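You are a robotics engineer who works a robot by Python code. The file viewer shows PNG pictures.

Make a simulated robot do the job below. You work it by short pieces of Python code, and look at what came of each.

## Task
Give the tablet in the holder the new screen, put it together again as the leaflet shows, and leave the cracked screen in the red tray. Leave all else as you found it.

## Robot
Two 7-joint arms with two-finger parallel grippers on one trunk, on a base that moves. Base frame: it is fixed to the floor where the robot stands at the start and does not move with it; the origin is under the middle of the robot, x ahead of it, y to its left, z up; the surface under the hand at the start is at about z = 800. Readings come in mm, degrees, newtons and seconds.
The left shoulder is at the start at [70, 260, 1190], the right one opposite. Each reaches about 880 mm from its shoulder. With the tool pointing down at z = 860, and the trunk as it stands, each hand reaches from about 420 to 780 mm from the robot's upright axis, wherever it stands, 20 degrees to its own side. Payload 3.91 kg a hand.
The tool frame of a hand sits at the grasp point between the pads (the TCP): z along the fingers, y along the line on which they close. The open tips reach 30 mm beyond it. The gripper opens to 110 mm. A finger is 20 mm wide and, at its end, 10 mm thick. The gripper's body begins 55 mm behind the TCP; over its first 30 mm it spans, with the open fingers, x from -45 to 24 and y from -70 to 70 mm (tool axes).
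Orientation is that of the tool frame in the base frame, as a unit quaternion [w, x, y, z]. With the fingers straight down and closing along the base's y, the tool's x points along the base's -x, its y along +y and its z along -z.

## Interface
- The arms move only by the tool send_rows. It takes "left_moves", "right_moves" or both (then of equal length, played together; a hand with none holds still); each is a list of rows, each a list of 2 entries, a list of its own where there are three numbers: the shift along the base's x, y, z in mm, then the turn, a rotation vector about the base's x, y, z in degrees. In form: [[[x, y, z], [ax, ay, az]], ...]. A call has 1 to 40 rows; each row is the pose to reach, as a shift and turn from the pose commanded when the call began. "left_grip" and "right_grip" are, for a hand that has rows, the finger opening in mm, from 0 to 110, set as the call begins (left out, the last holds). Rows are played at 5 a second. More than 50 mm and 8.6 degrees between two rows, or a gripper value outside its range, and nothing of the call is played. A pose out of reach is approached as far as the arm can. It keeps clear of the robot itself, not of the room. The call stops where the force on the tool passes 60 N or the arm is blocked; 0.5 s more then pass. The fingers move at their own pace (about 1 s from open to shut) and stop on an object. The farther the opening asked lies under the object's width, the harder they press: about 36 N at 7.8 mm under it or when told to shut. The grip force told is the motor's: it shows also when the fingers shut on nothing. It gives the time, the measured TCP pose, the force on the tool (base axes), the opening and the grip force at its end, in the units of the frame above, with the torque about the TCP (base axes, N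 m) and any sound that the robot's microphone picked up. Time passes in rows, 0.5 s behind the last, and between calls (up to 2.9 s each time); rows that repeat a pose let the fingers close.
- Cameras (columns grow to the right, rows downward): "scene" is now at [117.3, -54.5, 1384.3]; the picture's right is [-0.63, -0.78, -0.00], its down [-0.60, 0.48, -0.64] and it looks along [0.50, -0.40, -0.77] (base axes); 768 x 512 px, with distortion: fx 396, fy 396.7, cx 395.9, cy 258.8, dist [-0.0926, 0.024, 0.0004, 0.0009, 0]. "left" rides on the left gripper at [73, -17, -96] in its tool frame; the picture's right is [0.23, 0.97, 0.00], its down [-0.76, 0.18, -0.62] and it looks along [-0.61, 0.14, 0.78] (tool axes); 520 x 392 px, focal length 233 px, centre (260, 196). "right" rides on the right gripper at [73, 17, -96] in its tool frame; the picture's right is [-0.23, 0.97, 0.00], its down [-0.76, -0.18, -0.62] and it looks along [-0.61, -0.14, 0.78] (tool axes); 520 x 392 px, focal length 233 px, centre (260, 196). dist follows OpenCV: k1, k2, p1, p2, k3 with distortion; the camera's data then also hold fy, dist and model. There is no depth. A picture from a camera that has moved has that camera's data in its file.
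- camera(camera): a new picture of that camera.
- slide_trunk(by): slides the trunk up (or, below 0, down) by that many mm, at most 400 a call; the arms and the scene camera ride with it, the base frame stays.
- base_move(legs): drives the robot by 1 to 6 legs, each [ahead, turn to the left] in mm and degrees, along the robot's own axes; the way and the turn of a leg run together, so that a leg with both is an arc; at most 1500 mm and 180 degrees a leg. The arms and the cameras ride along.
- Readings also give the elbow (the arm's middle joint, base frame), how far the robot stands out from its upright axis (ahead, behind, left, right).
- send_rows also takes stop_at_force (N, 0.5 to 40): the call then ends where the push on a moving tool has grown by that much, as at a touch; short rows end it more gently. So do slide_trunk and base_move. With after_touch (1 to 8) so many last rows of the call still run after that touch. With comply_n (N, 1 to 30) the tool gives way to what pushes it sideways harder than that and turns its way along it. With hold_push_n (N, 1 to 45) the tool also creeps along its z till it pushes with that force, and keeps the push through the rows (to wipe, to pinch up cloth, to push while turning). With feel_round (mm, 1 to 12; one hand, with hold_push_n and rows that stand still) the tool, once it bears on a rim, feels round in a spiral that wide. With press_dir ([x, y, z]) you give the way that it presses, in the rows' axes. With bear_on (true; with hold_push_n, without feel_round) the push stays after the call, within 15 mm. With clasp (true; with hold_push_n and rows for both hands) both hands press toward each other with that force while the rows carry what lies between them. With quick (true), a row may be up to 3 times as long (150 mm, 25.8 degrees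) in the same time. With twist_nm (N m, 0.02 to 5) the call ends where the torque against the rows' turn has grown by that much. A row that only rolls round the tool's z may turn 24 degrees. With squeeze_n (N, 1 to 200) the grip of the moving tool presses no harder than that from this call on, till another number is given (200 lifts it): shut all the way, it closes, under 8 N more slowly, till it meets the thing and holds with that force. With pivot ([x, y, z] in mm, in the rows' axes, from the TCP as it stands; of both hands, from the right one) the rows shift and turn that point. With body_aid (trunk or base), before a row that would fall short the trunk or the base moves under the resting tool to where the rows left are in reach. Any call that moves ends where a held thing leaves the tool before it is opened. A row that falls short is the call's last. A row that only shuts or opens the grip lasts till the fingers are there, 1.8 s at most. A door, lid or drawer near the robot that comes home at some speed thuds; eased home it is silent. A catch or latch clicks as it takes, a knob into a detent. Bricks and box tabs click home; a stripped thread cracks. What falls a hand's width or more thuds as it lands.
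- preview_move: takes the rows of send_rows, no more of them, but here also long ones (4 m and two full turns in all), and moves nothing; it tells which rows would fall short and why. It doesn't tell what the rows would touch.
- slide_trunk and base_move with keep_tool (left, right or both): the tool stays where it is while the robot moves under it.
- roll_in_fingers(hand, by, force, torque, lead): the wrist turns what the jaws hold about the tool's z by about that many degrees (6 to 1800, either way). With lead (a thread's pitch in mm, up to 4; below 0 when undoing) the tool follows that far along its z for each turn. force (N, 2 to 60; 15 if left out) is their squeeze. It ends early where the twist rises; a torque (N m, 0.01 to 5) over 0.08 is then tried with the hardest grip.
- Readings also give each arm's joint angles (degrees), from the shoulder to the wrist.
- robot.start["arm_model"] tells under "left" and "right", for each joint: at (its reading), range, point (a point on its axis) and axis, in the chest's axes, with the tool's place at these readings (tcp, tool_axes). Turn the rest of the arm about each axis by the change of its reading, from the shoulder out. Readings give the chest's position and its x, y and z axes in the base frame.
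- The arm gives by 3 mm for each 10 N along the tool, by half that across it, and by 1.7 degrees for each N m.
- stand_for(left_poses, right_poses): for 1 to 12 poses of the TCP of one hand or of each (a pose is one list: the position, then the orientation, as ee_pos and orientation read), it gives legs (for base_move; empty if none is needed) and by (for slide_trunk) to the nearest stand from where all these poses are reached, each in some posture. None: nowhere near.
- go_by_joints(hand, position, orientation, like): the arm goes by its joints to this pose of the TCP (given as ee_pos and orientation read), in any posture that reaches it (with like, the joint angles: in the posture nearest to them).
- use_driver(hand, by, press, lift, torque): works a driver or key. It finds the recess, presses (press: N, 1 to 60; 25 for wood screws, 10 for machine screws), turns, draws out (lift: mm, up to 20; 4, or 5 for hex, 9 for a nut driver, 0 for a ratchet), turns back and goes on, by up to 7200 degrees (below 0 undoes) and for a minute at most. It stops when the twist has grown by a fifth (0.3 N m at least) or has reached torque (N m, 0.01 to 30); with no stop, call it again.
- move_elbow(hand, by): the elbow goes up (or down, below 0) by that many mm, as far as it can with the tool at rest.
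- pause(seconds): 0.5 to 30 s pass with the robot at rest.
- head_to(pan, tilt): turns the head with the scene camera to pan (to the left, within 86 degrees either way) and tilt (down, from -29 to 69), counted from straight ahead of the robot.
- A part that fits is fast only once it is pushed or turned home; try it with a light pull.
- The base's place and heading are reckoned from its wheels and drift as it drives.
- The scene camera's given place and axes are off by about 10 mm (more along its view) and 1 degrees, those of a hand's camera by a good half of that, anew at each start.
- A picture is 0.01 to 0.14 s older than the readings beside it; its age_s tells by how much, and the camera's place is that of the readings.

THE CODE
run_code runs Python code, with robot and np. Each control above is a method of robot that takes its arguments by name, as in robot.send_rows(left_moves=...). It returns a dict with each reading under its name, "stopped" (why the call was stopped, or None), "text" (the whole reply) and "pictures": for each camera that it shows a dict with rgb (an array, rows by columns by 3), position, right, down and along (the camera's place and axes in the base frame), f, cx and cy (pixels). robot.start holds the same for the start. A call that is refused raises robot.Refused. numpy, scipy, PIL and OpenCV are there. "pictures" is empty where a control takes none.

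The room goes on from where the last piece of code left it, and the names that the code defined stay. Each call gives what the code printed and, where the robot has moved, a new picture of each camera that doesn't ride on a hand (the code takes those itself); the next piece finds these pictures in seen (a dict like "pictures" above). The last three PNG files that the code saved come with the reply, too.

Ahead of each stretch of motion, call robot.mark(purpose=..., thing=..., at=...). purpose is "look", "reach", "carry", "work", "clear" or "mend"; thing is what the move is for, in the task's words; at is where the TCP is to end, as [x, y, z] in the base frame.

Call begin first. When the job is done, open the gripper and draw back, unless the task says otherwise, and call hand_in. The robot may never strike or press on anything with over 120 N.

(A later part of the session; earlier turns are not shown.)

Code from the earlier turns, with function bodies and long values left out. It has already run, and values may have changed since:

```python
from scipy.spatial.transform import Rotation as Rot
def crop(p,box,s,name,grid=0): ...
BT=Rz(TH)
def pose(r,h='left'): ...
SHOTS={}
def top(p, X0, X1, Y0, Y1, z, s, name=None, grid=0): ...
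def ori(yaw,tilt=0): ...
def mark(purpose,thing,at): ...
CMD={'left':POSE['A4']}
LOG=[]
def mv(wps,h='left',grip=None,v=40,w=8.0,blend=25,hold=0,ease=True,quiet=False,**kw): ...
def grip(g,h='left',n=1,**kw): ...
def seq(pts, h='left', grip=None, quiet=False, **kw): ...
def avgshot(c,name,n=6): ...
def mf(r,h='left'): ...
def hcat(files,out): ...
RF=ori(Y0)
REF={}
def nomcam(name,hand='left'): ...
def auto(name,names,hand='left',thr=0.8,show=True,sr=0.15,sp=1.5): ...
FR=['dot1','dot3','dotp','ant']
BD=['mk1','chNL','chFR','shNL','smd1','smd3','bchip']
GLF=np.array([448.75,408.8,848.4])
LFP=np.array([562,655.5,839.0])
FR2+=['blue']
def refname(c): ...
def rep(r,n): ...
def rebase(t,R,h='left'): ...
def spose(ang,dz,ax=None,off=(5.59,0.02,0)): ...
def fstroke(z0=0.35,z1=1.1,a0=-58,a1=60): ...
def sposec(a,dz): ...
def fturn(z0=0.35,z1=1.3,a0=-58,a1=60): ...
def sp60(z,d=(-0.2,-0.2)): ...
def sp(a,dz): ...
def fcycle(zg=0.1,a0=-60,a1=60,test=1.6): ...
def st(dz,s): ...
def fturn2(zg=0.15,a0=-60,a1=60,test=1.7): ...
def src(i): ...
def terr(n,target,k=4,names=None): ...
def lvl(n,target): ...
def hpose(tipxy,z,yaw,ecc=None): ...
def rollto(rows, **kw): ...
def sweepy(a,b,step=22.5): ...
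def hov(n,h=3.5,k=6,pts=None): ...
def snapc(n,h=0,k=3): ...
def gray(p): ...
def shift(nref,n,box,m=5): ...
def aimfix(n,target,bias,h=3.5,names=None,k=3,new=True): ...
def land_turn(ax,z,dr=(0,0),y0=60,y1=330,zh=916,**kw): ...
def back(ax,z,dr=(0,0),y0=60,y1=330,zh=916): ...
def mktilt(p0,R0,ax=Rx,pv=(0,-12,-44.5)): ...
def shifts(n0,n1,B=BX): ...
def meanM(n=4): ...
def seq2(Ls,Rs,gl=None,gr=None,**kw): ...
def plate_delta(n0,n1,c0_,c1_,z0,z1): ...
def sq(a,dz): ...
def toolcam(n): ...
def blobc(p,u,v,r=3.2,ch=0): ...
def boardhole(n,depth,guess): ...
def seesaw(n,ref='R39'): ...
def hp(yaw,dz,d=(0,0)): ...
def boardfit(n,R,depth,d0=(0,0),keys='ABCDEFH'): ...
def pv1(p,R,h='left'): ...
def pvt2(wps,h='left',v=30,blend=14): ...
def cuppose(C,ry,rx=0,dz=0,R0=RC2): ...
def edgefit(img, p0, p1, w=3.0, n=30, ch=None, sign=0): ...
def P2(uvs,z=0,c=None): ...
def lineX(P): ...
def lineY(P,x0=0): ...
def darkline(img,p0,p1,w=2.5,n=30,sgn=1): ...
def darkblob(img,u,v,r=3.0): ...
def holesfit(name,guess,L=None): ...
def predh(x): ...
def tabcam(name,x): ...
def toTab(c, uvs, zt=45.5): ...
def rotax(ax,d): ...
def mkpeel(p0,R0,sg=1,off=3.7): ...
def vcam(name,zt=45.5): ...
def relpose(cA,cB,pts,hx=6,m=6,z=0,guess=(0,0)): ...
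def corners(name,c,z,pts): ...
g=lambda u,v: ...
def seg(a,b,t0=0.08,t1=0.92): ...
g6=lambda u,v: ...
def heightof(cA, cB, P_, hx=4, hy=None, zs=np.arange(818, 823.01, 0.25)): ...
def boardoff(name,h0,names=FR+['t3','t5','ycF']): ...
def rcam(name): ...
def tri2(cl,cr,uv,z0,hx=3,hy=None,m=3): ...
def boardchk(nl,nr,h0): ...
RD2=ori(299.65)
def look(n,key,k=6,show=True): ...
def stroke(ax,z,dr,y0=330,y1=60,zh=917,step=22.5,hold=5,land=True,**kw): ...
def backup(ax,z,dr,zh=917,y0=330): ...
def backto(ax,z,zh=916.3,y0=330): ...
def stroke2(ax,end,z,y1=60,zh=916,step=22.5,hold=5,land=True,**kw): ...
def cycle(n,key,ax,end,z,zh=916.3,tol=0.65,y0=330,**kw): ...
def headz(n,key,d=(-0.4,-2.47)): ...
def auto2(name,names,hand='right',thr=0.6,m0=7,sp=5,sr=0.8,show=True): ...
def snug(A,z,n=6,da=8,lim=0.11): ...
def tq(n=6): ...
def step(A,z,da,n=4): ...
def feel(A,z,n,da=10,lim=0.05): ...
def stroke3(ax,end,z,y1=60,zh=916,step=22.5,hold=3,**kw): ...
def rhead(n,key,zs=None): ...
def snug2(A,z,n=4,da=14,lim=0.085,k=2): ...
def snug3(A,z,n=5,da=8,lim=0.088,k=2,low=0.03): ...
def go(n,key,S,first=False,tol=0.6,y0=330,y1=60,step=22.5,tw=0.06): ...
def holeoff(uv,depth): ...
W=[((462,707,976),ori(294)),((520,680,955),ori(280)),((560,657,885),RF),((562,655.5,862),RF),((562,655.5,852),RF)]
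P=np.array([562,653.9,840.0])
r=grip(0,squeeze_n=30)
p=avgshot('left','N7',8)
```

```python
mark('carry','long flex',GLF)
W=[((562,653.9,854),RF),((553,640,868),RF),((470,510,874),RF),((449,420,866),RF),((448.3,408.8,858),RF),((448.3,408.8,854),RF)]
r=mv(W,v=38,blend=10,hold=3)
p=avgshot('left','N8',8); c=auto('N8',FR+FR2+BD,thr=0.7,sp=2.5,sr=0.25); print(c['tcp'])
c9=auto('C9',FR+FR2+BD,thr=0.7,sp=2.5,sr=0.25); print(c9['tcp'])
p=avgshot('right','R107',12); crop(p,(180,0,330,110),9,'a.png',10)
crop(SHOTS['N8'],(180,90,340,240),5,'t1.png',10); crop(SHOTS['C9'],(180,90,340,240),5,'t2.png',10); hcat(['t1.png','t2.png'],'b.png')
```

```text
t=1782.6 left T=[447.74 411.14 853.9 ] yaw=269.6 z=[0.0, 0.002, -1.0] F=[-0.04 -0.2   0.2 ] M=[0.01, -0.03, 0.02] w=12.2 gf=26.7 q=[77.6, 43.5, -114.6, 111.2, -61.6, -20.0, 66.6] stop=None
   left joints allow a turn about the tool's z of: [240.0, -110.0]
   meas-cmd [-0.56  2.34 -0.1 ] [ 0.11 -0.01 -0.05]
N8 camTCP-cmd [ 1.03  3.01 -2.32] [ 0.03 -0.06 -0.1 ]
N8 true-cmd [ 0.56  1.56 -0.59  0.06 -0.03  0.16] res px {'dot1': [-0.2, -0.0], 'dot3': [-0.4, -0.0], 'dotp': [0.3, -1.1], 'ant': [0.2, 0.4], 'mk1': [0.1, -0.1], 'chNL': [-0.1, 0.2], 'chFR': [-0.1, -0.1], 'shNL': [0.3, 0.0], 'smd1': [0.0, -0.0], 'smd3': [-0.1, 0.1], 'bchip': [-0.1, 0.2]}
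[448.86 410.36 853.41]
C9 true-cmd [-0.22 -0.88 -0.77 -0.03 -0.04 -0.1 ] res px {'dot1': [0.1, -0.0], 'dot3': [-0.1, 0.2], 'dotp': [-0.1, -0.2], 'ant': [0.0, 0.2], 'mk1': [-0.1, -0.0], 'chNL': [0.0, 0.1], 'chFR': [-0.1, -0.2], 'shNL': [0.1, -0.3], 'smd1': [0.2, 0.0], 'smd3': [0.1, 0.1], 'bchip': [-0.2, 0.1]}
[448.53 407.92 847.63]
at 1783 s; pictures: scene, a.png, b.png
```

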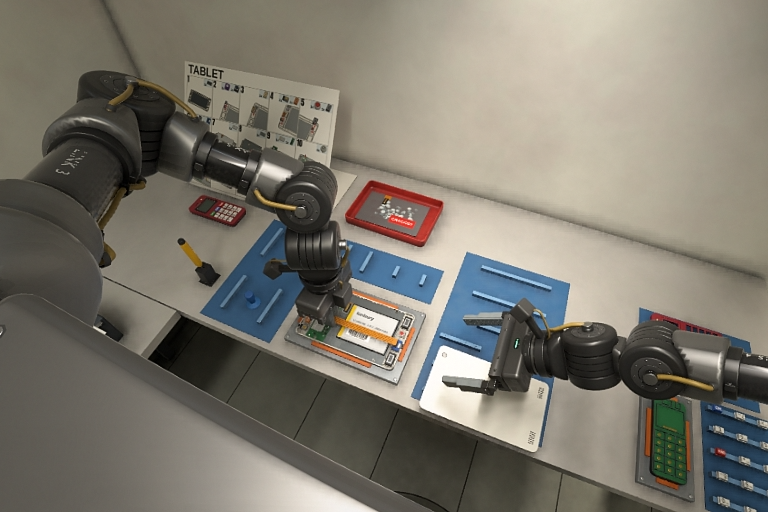

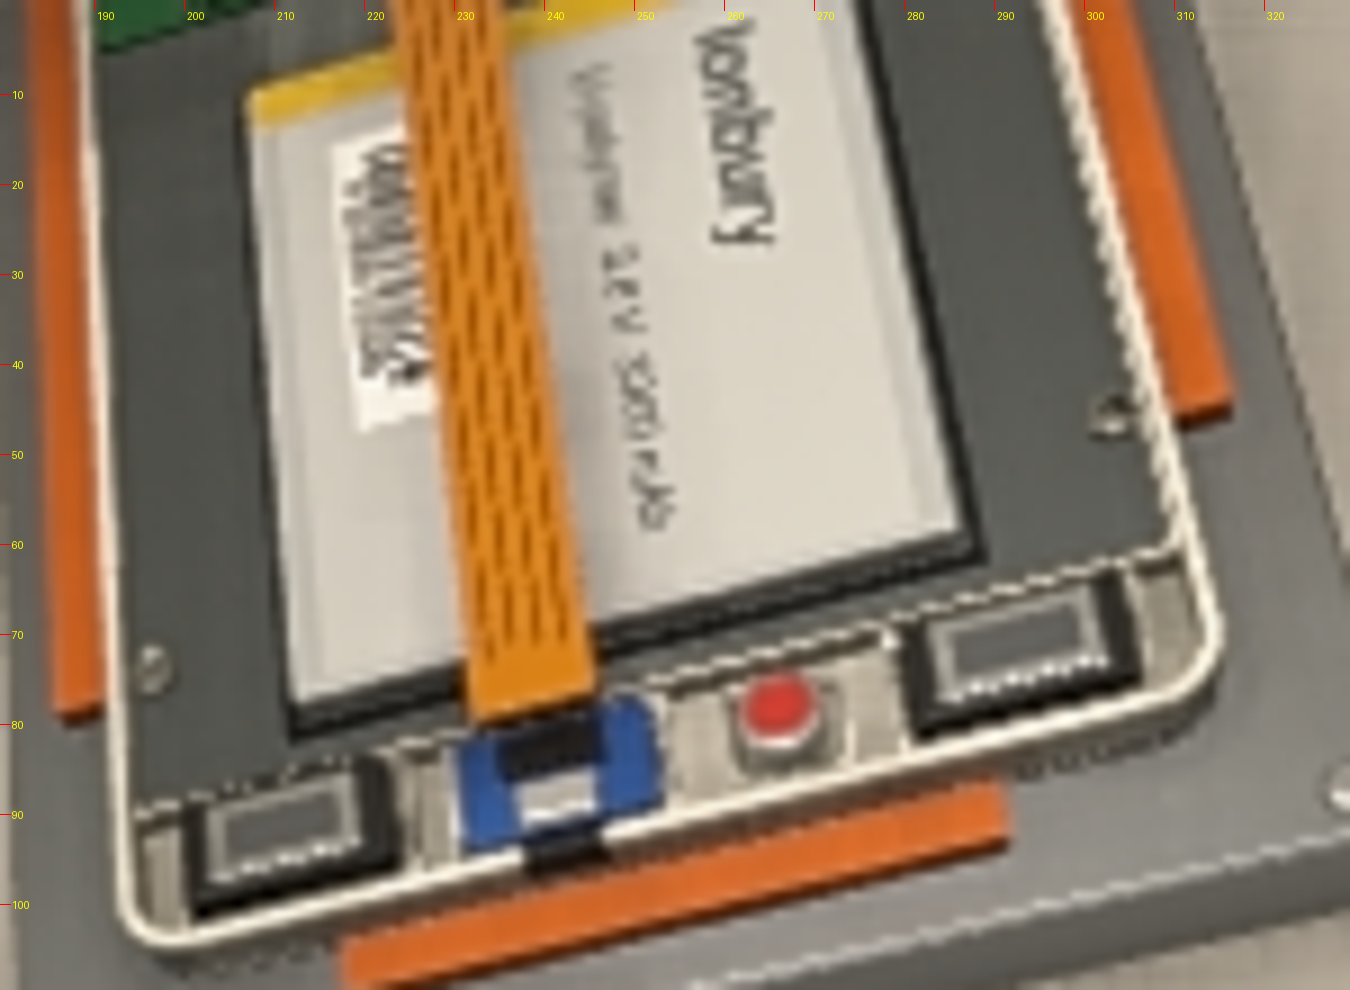

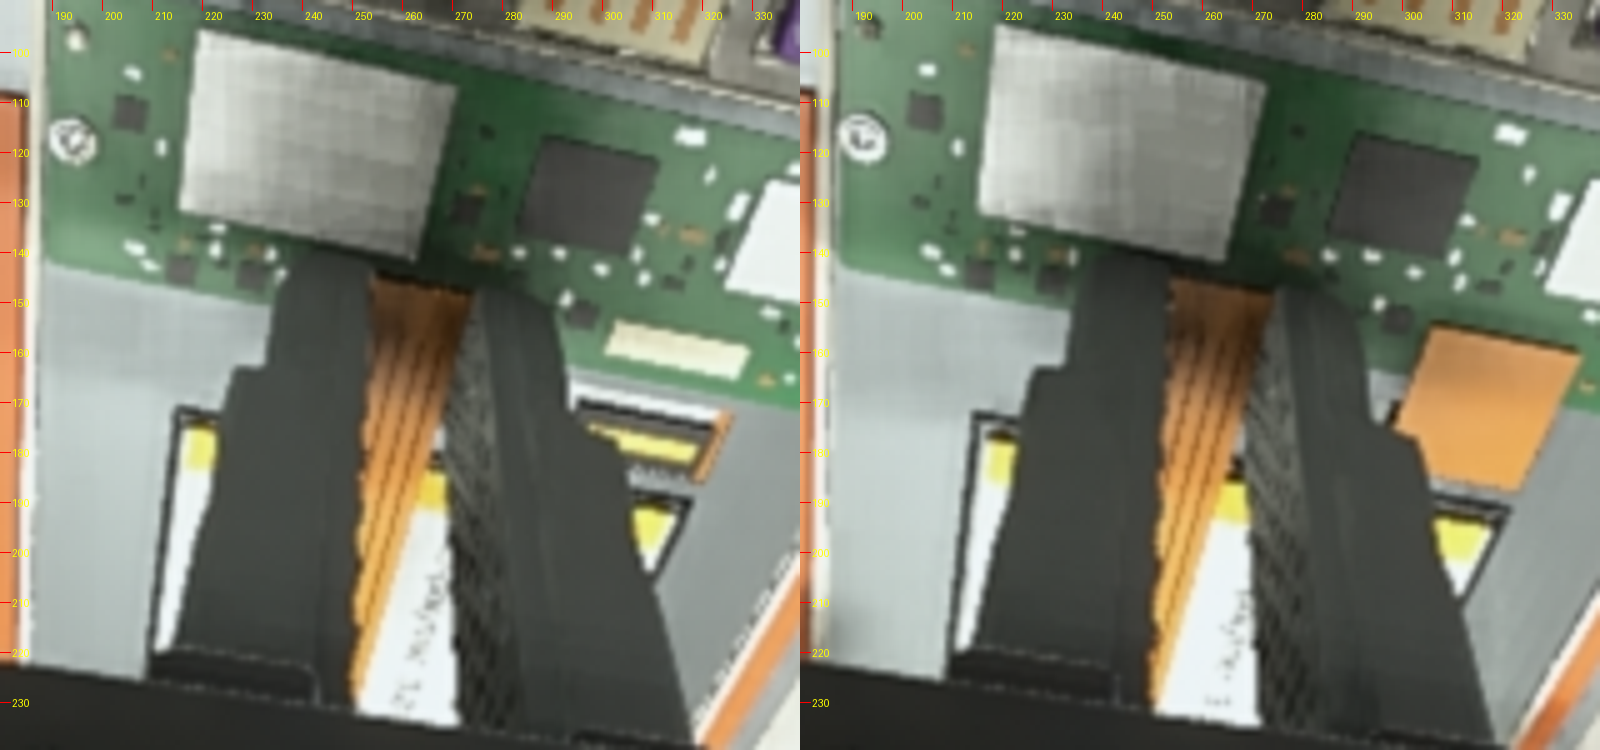

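```python
RN=FR+FR2+['qrimF','qspN','qspF','qred','t1','t2','t3','t4','t5','t6','t7']
RN=[n for n in RN if n in REF]
c7=auto2('R107',RN,m0=5); c21=auto2('R21',RN+BD,m0=5)
def orangeness(img): 
    a=img.astype(float); return a[...,0]-a[...,2]
def flexedges(c,z,Ys,X0=436,X1=462):
    out=[]
    for Y in Ys:
        t=top(c,X0,X1,Y-2,Y+2,z,10); o=orangeness(t).mean(1); Xs=X1-np.arange(len(o))/10
        hi=np.percentile(o,85); lo=np.percentile(o,10); th=(hi+lo)/2; idx=np.where(o>th)[0]
        out.append((Y,Xs[idx[0]],Xs[idx[-1]],(Xs[idx[0]]+Xs[idx[-1]])/2))
    return np.array(out)
def flexend(c,z,X,Y0,Y1):
    t=top(c,X-4,X+4,Y0,Y1,z,10); o=orangeness(t).mean(0); Ys=Y1-np.arange(len(o))/10
    hi=np.percentile(o,85); lo=np.percentile(o,10); th=(hi+lo)/2; idx=np.where(o>th)[0]; return Ys[idx[0]],Ys[idx[-1]]
print('fitted',flexedges(c21,820.8,(283,300,320,350,375,400)),flexend(c21,820.8,449,270,290))
for z in (825.6,826.6,827.6): print(z,flexedges(c7,z,(286,300,320,350,372)),flexend(c7,z,449,272,292))
top(c21,430,470,262,310,820.8,14,'t1.png',5); top(c7,430,470,262,310,820.0,14,'t2.png',5); hcat(['t1.png','t2.png'],'a.png')
```

```text
R107 true-cmd [-0.45 -0.11  0.74 -0.63 -0.1   0.12] res px {'spF': [-0.4, -0.1], 'spN': [-0.1, -0.7], 'red': [0.0, 0.4], 'blue': [-0.3, 0.3], 'qrimF': [-0.2, -0.6], 'qspN': [0.2, 0.6], 'qspF': [0.3, -0.1], 't1': [0.0, 0.3], 't2': [0.1, -0.0], 't3': [0.1, 0.2], 't4': [-0.1, -0.3], 't5': [-0.2, -0.1], 't6': [0.5, 0.1]}
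R21 true-cmd [-0.52  1.36 -1.38 -0.34  0.27  0.16] res px {'spF': [-0.2, 0.0], 'spN': [-0.3, -0.7], 'red': [-0.2, 0.2], 'qrimF': [-0.1, -0.1], 'qspN': [0.1, 0.1], 'qspF': [0.5, -0.4], 'qred': [0.5, -0.0], 't1': [-0.1, 0.3], 't2': [-0.2, 0.2], 't3': [0.1, 0.5], 't4': [-0.0, -0.2], 't5': [-0.1, 0.3], 't6': [0.0, 0.0], 'mk1': [0.0, -0.4], 'chFR': [0.1, -0.6], 'shNL': [-0.0, 0.0], 'smd1': [0.1, -0.2], 'bchip': [-0.1, 1.1]}
fitted [[283.   454.7  441.7  448.2 ]
 [300.   454.4  442.   448.2 ]
 [320.   454.4  442.1  448.25]
 [350.   454.5  442.1  448.3 ]
 [375.   454.6  442.4  448.5 ]
 [400.   455.3  442.   448.65]] (np.float64(290.0), np.float64(277.6))
825.6 [[286.   455.3  441.9  448.6 ]
 [300.   455.   442.5  448.75]
 [320.   455.1  442.7  448.9 ]
 [350.   455.1  442.6  448.85]
 [372.   455.3  442.8  449.05]] (np.float64(292.0), np.float64(279.5))
826.6 [[286.   455.4  442.2  448.8 ]
 [300.   455.2  442.7  448.95]
 [320.   455.2  442.9  449.05]
 [350.   455.3  442.8  449.05]
 [372.   455.3  442.8  449.05]] (np.float64(292.0), np.float64(278.5))
827.6 [[286.   455.5  442.6  449.05]
 [300.   455.3  442.9  449.1 ]
 [320.   455.3  443.1  449.2 ]
 [350.   455.4  442.9  449.15]
 [372.   462.   436.1  449.05]] (np.float64(292.0), np.float64(277.5))
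at 1783 s; pictures: a.png
```

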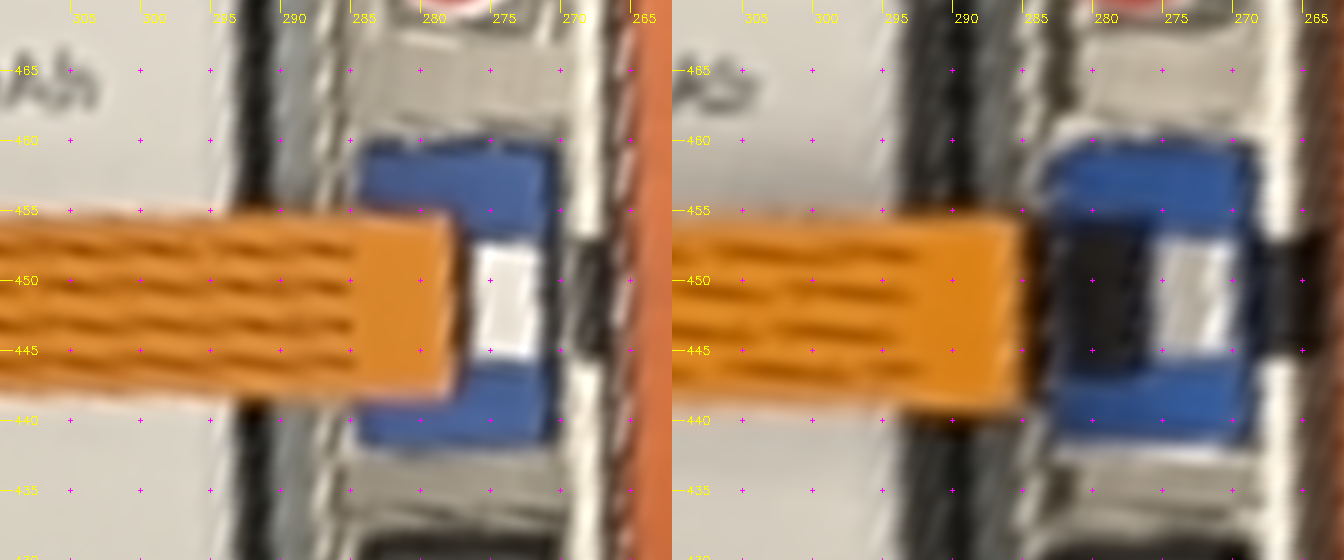

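```python
P=np.array([448.1,407.6,850.6])
r=seq([(P+[0.1,0.5,2.2],RF),(P+[0,0,0.8],RF),(P,RF),(P,RF),(P,RF)])
TG=c9['tcp'].copy()
def lfcheck(n,m):
    p=avgshot('left',n,8); c=auto(n,FR+FR2+BD,thr=0.7,sp=2.5,sr=0.25); print('tcp-target',c['tcp']-TG,'rot',np.degrees(Rot.from_matrix(c['R']@c9['R'].T).as_rotvec()))
    shifts('C9',n,{'shield':(212,92,275,138),'chip':(282,110,320,145),'flexend':(254,141,273,160)})
    p=avgshot('right',m,12); cr=auto2(m,RN,m0=4,show=False); 
    for z in (820.8,822.3): print(z,flexedges(cr,z,(283,300,340,372))[:,3],flexend(cr,z,449,270,290))
    top(cr,430,470,262,310,820.8,14,'t2.png',5); top(c21,430,470,262,310,820.8,14,'t1.png',5); hcat(['t1.png','t2.png'],'a.png'); return c,cr
c,cr=lfcheck('N9','R108')
```

```text
t=1783.7 left T=[448.86 408.57 849.6 ] yaw=269.6 z=[0.0, 0.002, -1.0] F=[ 0.88 -0.18 -0.4 ] M=[0.03, 0.0, 0.02] w=12.2 gf=25.9 q=[77.1, 43.2, -114.5, 110.7, -61.4, -20.2, 66.5] stop=None
   left joints allow a turn about the tool's z of: [240.0, -110.0]
   meas-cmd [ 0.76  0.97 -1.  ] [ 0.11 -0.01 -0.05]
N9 camTCP-cmd [ 1.75  1.32 -2.48] [ 0.15 -0.05 -0.15]
N9 true-cmd [ 0.67  1.08 -0.66  0.06 -0.01  0.11] res px {'dot1': [-0.2, -0.0], 'dot3': [-0.4, 0.0], 'dotp': [0.2, -1.1], 'ant': [0.3, 0.3], 'mk1': [0.1, -0.1], 'chNL': [-0.1, 0.2], 'chFR': [-0.0, -0.2], 'shNL': [0.4, 0.0], 'smd1': [-0.1, 0.0], 'smd3': [0.0, 0.2], 'bchip': [-0.3, 0.2]}
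tcp-target [0.25 0.76 2.3 ] rot [0.09 0.02 0.21]
  shield         [-0.2 -0.2] 0.98
  chip           [-1.3 -0.5] 0.98
  flexend        [-0.3 -0.3] 0.9
820.8 [448.25 448.45 448.5  448.7 ] (np.float64(290.0), np.float64(279.1))
822.3 [448.5  448.7  448.75 448.95] (np.float64(290.0), np.float64(277.7))
at 1784 s; pictures: scene, a.png
```

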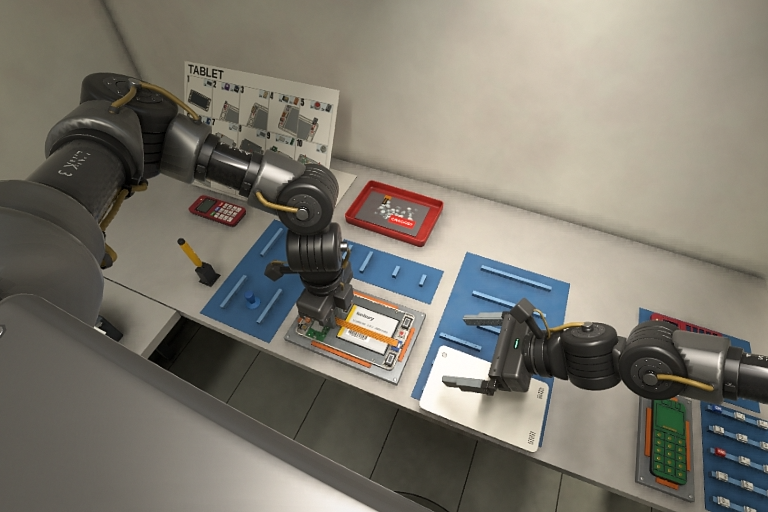

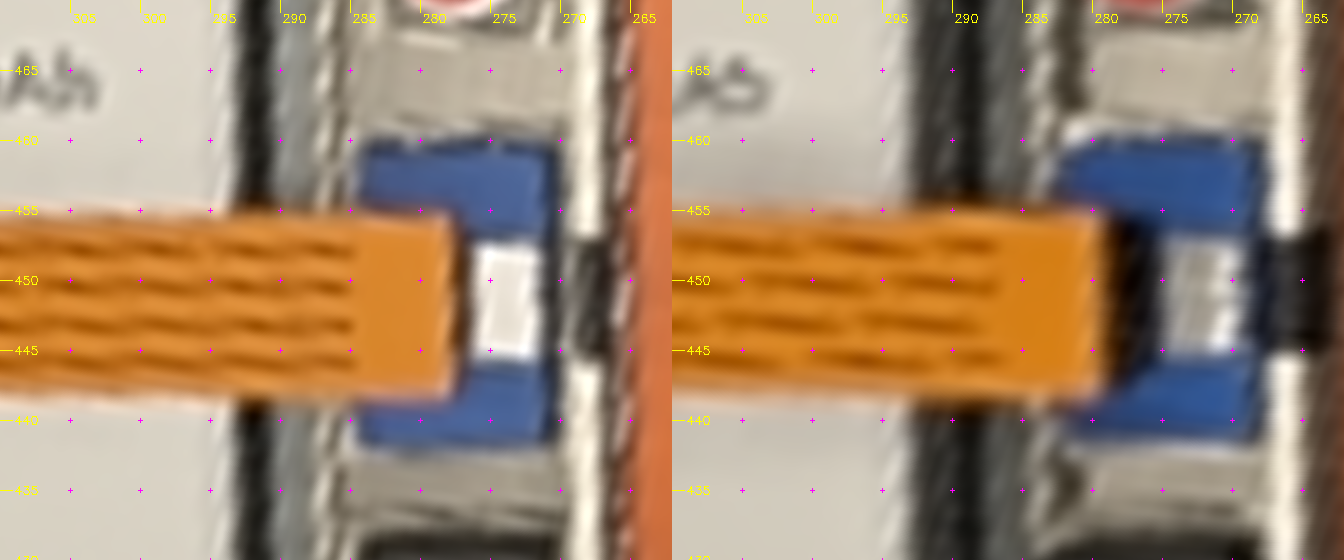

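```python
P=np.array([447.95,406.8,850.3])
r=seq([(P,RF),(P+[0,0,-0.6],RF),(P+[0,0,-1.3],RF),(P+[0,0,-1.3],RF),(P+[0,0,-1.3],RF),(P+[0,0,-1.3],RF)]); print(mf(r),r.get('heard'))
c,cr=lfcheck('N10','R109')
```

```text
t=1785.0 left T=[448.17 407.69 848.3 ] yaw=269.6 z=[0.0, 0.002, -1.0] F=[-0.59  1.14  0.3 ] M=[-0.03, 0.01, 0.0] w=12.2 gf=26.6 q=[76.9, 43.0, -114.5, 110.6, -61.3, -20.4, 66.5] stop=None
   left joints allow a turn about the tool's z of: [240.0, -110.0]
   meas-cmd [ 0.22  0.89 -0.7 ] [ 0.11 -0.01 -0.05]
[ 0.14 -0.34 -0.1 ] None
N10 camTCP-cmd [-0.05  1.23 -2.22] [ 0.09  0.02 -0.02]
N10 true-cmd [ 0.54  0.73 -0.45  0.07 -0.04  0.15] res px {'dot1': [-0.2, 0.0], 'dot3': [-0.4, 0.0], 'dotp': [0.2, -1.1], 'ant': [0.3, 0.1], 'mk1': [0.2, -0.2], 'chNL': [-0.1, 0.2], 'chFR': [-0.3, -0.2], 'shNL': [0.2, 0.1], 'smd1': [0.0, 0.0], 'smd3': [0.1, 0.2], 'bchip': [-0.1, 0.2]}
tcp-target [-0.04 -0.4   0.91] rot [0.1  0.   0.24]
  shield         [ 0.3 -1.3] 0.98
  chip           [ 0. -1.] 0.99
  flexend        [ 0.2 -1.7] 0.74
820.8 [448.25 448.45 448.45 448.75] (np.float64(290.0), np.float64(276.7))
822.3 [448.55 448.6  448.7  448.95] (np.float64(290.0), np.float64(275.3))
at 1785 s; pictures: scene, a.png
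```

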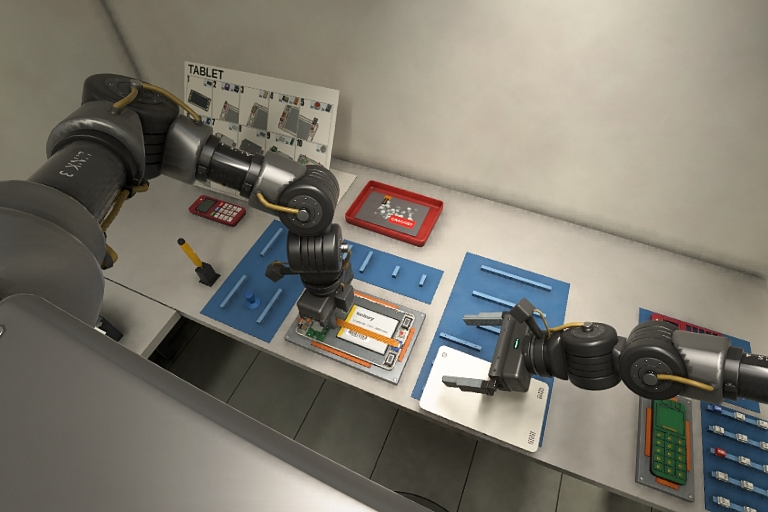

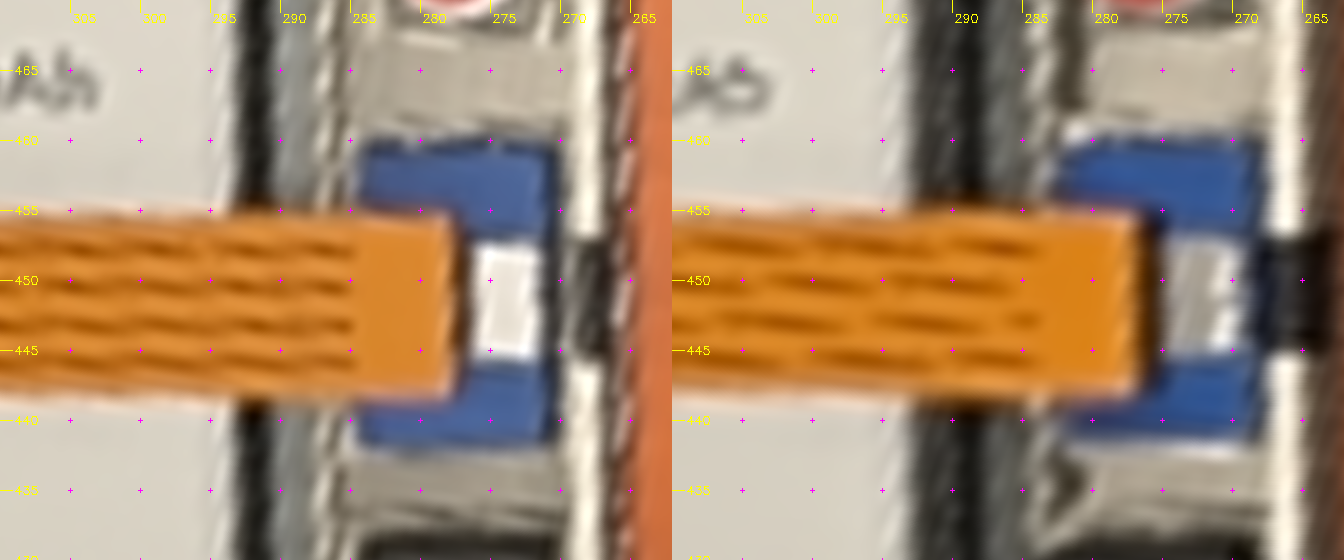

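```python
mark('work','long flex',GLF)
P=np.array([447.95,407.05,849.0])
for dz in (-1.0,-2.0):
    r=seq([(P+[0,0,dz+0.4],RF)]+[(P+[0,0,dz],RF)]*4,quiet=True); print(dz,mf(r),BT.T@np.array(r['left_ft_torque']),r.get('heard'),pose(r,'left')[0])
    if mf(r)[2]>4: break
c,cr=lfcheck('N11','R110')
```

```text
-1.0 [0.17 1.51 3.2 ] [-0.03 -0.01  0.  ] snap [447.33 409.08 848.3 ]
-2.0 [1.27 1.46 5.17] [-0.05 -0.02  0.02] None [447.21 409.   848.  ]
N11 camTCP-cmd [1.66 1.3  0.08] [ 0.03 -0.07  0.02]
N11 true-cmd [ 0.66  1.34  1.22  0.05 -0.09  0.16] res px {'dot1': [-0.4, 0.0], 'dot3': [-0.5, -0.0], 'dotp': [0.2, -1.1], 'ant': [0.3, 0.2], 'mk1': [0.2, -0.0], 'chNL': [-0.0, 0.3], 'chFR': [-0.1, -0.2], 'shNL': [0.5, -0.1], 'smd1': [-0.0, 0.0], 'smd3': [0.0, 0.3], 'bchip': [-0.2, 0.2]}
tcp-target [0.08 0.47 0.59] rot [ 0.08 -0.05  0.26]
  shield         [-0.2  0.2] 0.98
  chip           [-0.5  0.3] 0.98
  flexend        [-0.3  0.2] 0.92
820.8 [448.6  448.7  448.8  448.95] (np.float64(290.0), np.float64(278.1))
822.3 [448.9  448.95 449.05 449.2 ] (np.float64(290.0), np.float64(276.7))
at 1787 s; pictures: scene, a.png
```

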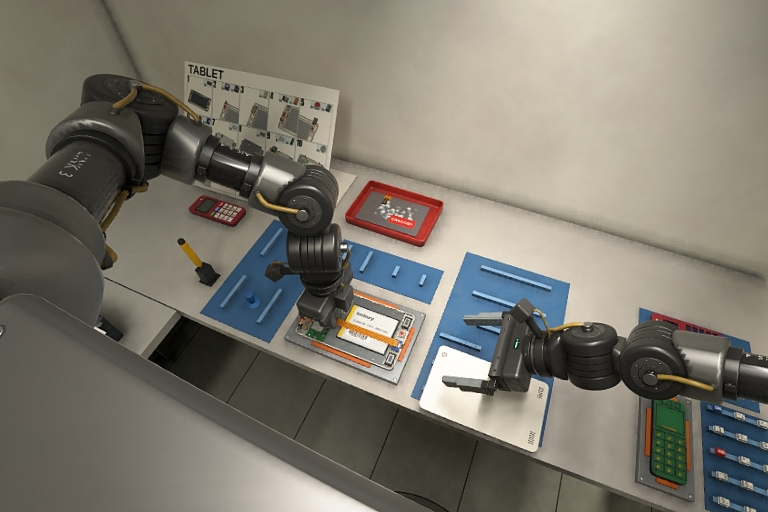

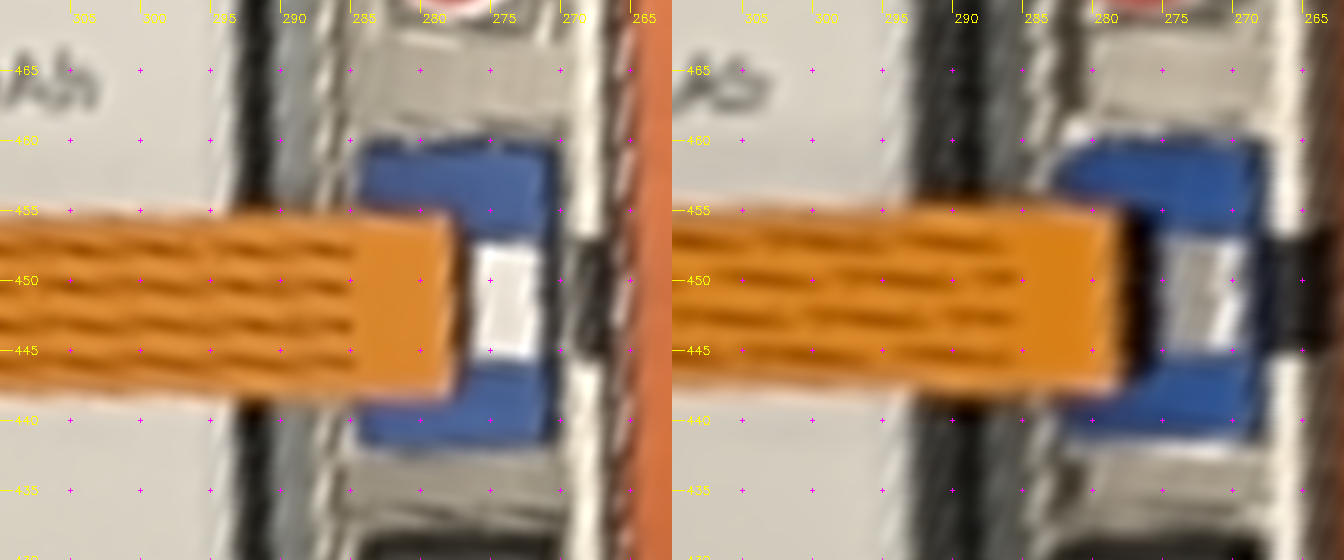

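```python
for cm,l in LOG:
    if l.get('heard'): print('HEARD',l['clock'],l['heard'],cm[0])
def Fz(l,h='left'):
    k=h+'_mean force'
    return (BT.T@np.array(l[k] if k in l and l[k] is not None else l[h+'_ft_force']))
for cm,l in LOG:
    F=Fz(l)
    if abs(F[2])>2.5 and l['clock']<1455: print('%.0f'%l['clock'],np.round(cm[0],1),'w',l['left_grip_width'],'F',np.round(F,1),'Fr',np.round(Fz(l,'right')[2],1))
import re
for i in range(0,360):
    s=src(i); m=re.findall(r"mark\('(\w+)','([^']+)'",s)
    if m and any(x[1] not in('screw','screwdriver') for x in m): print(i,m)
```

```text
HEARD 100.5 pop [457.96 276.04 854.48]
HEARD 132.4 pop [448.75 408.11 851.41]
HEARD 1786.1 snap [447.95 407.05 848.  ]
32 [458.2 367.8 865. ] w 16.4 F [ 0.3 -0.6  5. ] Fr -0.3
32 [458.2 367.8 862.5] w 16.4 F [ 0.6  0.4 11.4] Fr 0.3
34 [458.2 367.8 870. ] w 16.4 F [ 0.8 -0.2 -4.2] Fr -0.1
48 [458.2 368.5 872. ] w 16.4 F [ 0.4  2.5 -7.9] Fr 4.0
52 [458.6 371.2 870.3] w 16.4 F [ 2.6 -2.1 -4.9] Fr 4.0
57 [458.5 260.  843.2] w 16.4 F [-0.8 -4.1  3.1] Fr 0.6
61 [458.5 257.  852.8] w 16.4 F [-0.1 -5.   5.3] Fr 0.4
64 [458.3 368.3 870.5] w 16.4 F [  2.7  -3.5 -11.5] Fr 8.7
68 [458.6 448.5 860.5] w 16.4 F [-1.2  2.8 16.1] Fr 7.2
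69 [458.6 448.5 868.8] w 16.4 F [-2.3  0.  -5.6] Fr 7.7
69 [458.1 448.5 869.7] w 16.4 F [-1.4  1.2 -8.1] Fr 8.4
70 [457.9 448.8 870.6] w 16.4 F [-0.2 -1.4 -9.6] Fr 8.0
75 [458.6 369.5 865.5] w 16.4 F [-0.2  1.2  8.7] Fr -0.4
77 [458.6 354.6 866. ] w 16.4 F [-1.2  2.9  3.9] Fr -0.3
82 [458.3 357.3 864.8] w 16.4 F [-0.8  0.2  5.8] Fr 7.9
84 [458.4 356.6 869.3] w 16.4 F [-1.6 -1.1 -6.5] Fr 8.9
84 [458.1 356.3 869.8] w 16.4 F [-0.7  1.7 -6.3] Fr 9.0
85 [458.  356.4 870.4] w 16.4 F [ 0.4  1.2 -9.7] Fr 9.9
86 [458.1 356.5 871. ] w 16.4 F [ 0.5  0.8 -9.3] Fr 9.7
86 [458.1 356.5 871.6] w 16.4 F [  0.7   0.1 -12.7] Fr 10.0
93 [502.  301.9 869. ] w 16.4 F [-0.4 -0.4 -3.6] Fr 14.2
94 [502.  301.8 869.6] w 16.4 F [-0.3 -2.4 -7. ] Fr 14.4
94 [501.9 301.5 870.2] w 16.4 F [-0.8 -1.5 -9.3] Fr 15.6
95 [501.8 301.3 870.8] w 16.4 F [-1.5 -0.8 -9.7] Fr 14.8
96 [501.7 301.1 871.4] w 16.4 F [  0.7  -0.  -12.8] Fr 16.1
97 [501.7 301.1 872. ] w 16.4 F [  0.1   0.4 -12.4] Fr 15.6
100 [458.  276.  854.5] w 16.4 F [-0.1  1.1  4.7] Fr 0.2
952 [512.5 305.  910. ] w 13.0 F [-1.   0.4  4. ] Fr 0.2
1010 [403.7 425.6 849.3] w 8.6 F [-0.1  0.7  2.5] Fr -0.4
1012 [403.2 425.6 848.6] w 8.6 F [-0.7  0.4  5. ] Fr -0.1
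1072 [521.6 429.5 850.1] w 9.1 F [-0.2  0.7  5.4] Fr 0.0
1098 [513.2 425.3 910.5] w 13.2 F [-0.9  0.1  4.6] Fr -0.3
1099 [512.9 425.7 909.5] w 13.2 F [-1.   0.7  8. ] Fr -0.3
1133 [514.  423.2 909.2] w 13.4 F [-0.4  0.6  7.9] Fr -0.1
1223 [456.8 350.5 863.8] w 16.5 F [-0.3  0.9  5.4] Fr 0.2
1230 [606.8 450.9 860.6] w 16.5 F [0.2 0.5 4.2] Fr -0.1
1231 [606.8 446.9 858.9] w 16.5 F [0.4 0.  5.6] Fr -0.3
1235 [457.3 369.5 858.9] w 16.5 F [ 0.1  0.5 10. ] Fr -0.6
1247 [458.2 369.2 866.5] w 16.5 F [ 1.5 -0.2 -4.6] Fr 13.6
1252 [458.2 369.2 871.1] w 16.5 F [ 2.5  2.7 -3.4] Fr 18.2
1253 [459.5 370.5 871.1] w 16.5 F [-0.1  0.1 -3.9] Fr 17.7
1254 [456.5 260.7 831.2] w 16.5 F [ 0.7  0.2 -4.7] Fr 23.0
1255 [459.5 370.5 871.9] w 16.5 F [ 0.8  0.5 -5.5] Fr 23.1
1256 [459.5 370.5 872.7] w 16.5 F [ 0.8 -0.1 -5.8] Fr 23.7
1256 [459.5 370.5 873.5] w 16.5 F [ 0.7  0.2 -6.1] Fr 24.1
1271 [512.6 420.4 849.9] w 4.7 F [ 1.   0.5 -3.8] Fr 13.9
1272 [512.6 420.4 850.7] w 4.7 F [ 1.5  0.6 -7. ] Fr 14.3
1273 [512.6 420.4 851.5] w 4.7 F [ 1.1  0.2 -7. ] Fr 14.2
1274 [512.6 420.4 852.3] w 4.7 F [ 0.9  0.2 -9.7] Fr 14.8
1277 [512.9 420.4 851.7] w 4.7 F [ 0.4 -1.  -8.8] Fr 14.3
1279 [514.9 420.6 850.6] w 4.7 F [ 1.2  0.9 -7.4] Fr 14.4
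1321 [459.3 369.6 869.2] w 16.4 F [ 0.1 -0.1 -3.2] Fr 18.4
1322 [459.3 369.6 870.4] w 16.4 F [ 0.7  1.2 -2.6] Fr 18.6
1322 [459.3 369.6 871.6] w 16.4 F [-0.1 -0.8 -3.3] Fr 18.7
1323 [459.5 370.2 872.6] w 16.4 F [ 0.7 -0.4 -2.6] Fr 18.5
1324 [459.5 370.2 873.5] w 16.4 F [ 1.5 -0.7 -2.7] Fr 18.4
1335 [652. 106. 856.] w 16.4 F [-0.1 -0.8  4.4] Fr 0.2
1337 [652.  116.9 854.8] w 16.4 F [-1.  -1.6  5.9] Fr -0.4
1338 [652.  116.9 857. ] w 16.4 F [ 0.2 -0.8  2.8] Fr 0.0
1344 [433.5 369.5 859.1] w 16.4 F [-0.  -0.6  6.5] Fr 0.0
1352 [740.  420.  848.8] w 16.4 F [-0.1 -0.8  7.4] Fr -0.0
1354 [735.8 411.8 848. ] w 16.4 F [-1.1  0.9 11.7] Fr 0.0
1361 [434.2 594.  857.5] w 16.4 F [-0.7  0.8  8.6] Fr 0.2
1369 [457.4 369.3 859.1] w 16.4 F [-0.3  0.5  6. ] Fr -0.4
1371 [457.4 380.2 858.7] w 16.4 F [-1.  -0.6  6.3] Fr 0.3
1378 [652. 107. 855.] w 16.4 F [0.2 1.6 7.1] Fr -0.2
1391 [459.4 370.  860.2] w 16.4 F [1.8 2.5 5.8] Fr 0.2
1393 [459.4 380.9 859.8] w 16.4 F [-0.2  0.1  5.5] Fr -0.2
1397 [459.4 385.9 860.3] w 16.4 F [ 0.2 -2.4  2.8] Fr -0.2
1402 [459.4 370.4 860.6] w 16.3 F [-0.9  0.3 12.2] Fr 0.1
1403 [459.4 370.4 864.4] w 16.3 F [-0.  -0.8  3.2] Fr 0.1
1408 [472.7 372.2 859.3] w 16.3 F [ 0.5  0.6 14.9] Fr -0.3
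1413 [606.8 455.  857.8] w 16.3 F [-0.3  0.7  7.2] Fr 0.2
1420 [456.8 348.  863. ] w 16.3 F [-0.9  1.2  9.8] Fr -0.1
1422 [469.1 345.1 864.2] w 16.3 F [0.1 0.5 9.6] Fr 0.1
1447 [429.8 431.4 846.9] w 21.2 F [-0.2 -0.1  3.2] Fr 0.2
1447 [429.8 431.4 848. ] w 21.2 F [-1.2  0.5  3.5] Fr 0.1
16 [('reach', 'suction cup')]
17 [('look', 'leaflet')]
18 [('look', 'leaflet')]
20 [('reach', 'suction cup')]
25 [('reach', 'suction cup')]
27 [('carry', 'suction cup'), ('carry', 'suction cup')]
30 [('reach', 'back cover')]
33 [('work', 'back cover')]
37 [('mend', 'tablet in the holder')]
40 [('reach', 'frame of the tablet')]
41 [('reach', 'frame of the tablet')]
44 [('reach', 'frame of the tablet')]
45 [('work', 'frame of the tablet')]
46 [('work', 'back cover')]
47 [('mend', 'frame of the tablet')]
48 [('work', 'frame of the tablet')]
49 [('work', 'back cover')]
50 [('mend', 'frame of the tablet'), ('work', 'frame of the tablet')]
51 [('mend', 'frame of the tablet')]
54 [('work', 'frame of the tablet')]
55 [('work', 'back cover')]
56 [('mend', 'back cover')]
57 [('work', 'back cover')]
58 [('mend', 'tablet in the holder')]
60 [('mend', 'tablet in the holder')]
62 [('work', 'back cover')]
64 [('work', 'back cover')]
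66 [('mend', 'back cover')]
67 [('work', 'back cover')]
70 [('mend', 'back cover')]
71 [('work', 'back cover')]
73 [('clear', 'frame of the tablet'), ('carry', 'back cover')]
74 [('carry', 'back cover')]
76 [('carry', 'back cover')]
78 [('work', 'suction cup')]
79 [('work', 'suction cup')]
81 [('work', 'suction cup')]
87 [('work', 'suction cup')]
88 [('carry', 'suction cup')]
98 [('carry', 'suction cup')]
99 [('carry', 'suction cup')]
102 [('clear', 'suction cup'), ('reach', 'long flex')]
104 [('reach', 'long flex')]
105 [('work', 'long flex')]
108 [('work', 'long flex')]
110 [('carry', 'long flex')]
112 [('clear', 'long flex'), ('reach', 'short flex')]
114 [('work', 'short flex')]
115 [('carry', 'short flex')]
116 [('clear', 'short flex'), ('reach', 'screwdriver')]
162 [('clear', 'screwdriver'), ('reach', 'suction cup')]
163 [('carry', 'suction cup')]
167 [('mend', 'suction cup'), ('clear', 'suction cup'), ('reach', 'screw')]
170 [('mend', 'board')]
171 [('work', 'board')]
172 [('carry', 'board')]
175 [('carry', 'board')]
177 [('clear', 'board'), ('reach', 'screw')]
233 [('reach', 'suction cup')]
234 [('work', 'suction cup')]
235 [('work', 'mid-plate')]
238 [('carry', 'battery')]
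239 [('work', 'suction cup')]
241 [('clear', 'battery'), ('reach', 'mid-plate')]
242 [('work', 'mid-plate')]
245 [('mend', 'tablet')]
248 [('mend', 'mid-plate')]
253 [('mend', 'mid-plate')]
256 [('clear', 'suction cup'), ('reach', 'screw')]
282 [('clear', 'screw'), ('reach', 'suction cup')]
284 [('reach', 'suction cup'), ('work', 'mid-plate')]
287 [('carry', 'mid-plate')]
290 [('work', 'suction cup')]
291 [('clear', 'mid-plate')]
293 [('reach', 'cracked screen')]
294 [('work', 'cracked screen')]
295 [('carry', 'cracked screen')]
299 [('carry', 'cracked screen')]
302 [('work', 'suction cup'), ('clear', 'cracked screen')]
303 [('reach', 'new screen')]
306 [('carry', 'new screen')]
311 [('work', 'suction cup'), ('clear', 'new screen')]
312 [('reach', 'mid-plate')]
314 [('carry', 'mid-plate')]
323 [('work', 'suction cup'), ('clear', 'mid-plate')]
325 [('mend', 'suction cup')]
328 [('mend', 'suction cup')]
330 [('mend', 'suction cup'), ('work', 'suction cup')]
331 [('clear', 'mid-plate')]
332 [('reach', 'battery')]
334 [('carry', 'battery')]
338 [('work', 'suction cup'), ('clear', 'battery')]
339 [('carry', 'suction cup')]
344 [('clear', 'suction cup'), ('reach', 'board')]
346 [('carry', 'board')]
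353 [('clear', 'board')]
at 1787 s; pictures: none, as the robot has not moved
```

```python
mark('clear','long flex',(448,407.5,866))
P=np.array([448.3,407.9,848.4])
r=seq([(P,RF)]*2,quiet=True)
r=seq([(P,RF)]*2+[(P+[0,0,z],RF) for z in (1.5,6,14)],grip=20,quiet=True); print(r.get('heard'))
mark('reach','short flex',(521,592,833))
W=[((456,425,874),RF),((515,575,866),RF),((521,591.5,852),RF),((521,591.5,843),RF)]
r=mv(W,grip=29,v=38,blend=10,hold=2); print(r.get('heard'))
p=avgshot('left','N12',8)
fs=[]
for n in ('N12','C19','C18','C16'): crop(SHOTS[n],(225,120,305,200),6,n+'.png',10); fs.append(n+'.png')
hcat(fs,'a.png')
p=avgshot('right','R111',12); crop(p,(180,0,330,110),9,'b.png',10)
```

```text
None
t=1791.5 left T=[520.27 593.46 843.2 ] yaw=269.6 z=[0.0, 0.002, -1.0] F=[ 0.78 -0.16 -0.1 ] M=[0.03, 0.03, -0.01] w=29.0 gf=0.0 q=[78.4, 55.5, -116.0, 83.1, -54.0, -2.6, 30.4] stop=None
   left joints allow a turn about the tool's z of: [210.0, -150.0]
   meas-cmd [-0.73  1.96  0.2 ] [ 0.11 -0.01 -0.05]
None
N12 camTCP-cmd [ 1.39  0.46 -0.72] [ 0.1  -0.   -0.14]
at 1792 s; pictures: scene, a.png, b.png
```

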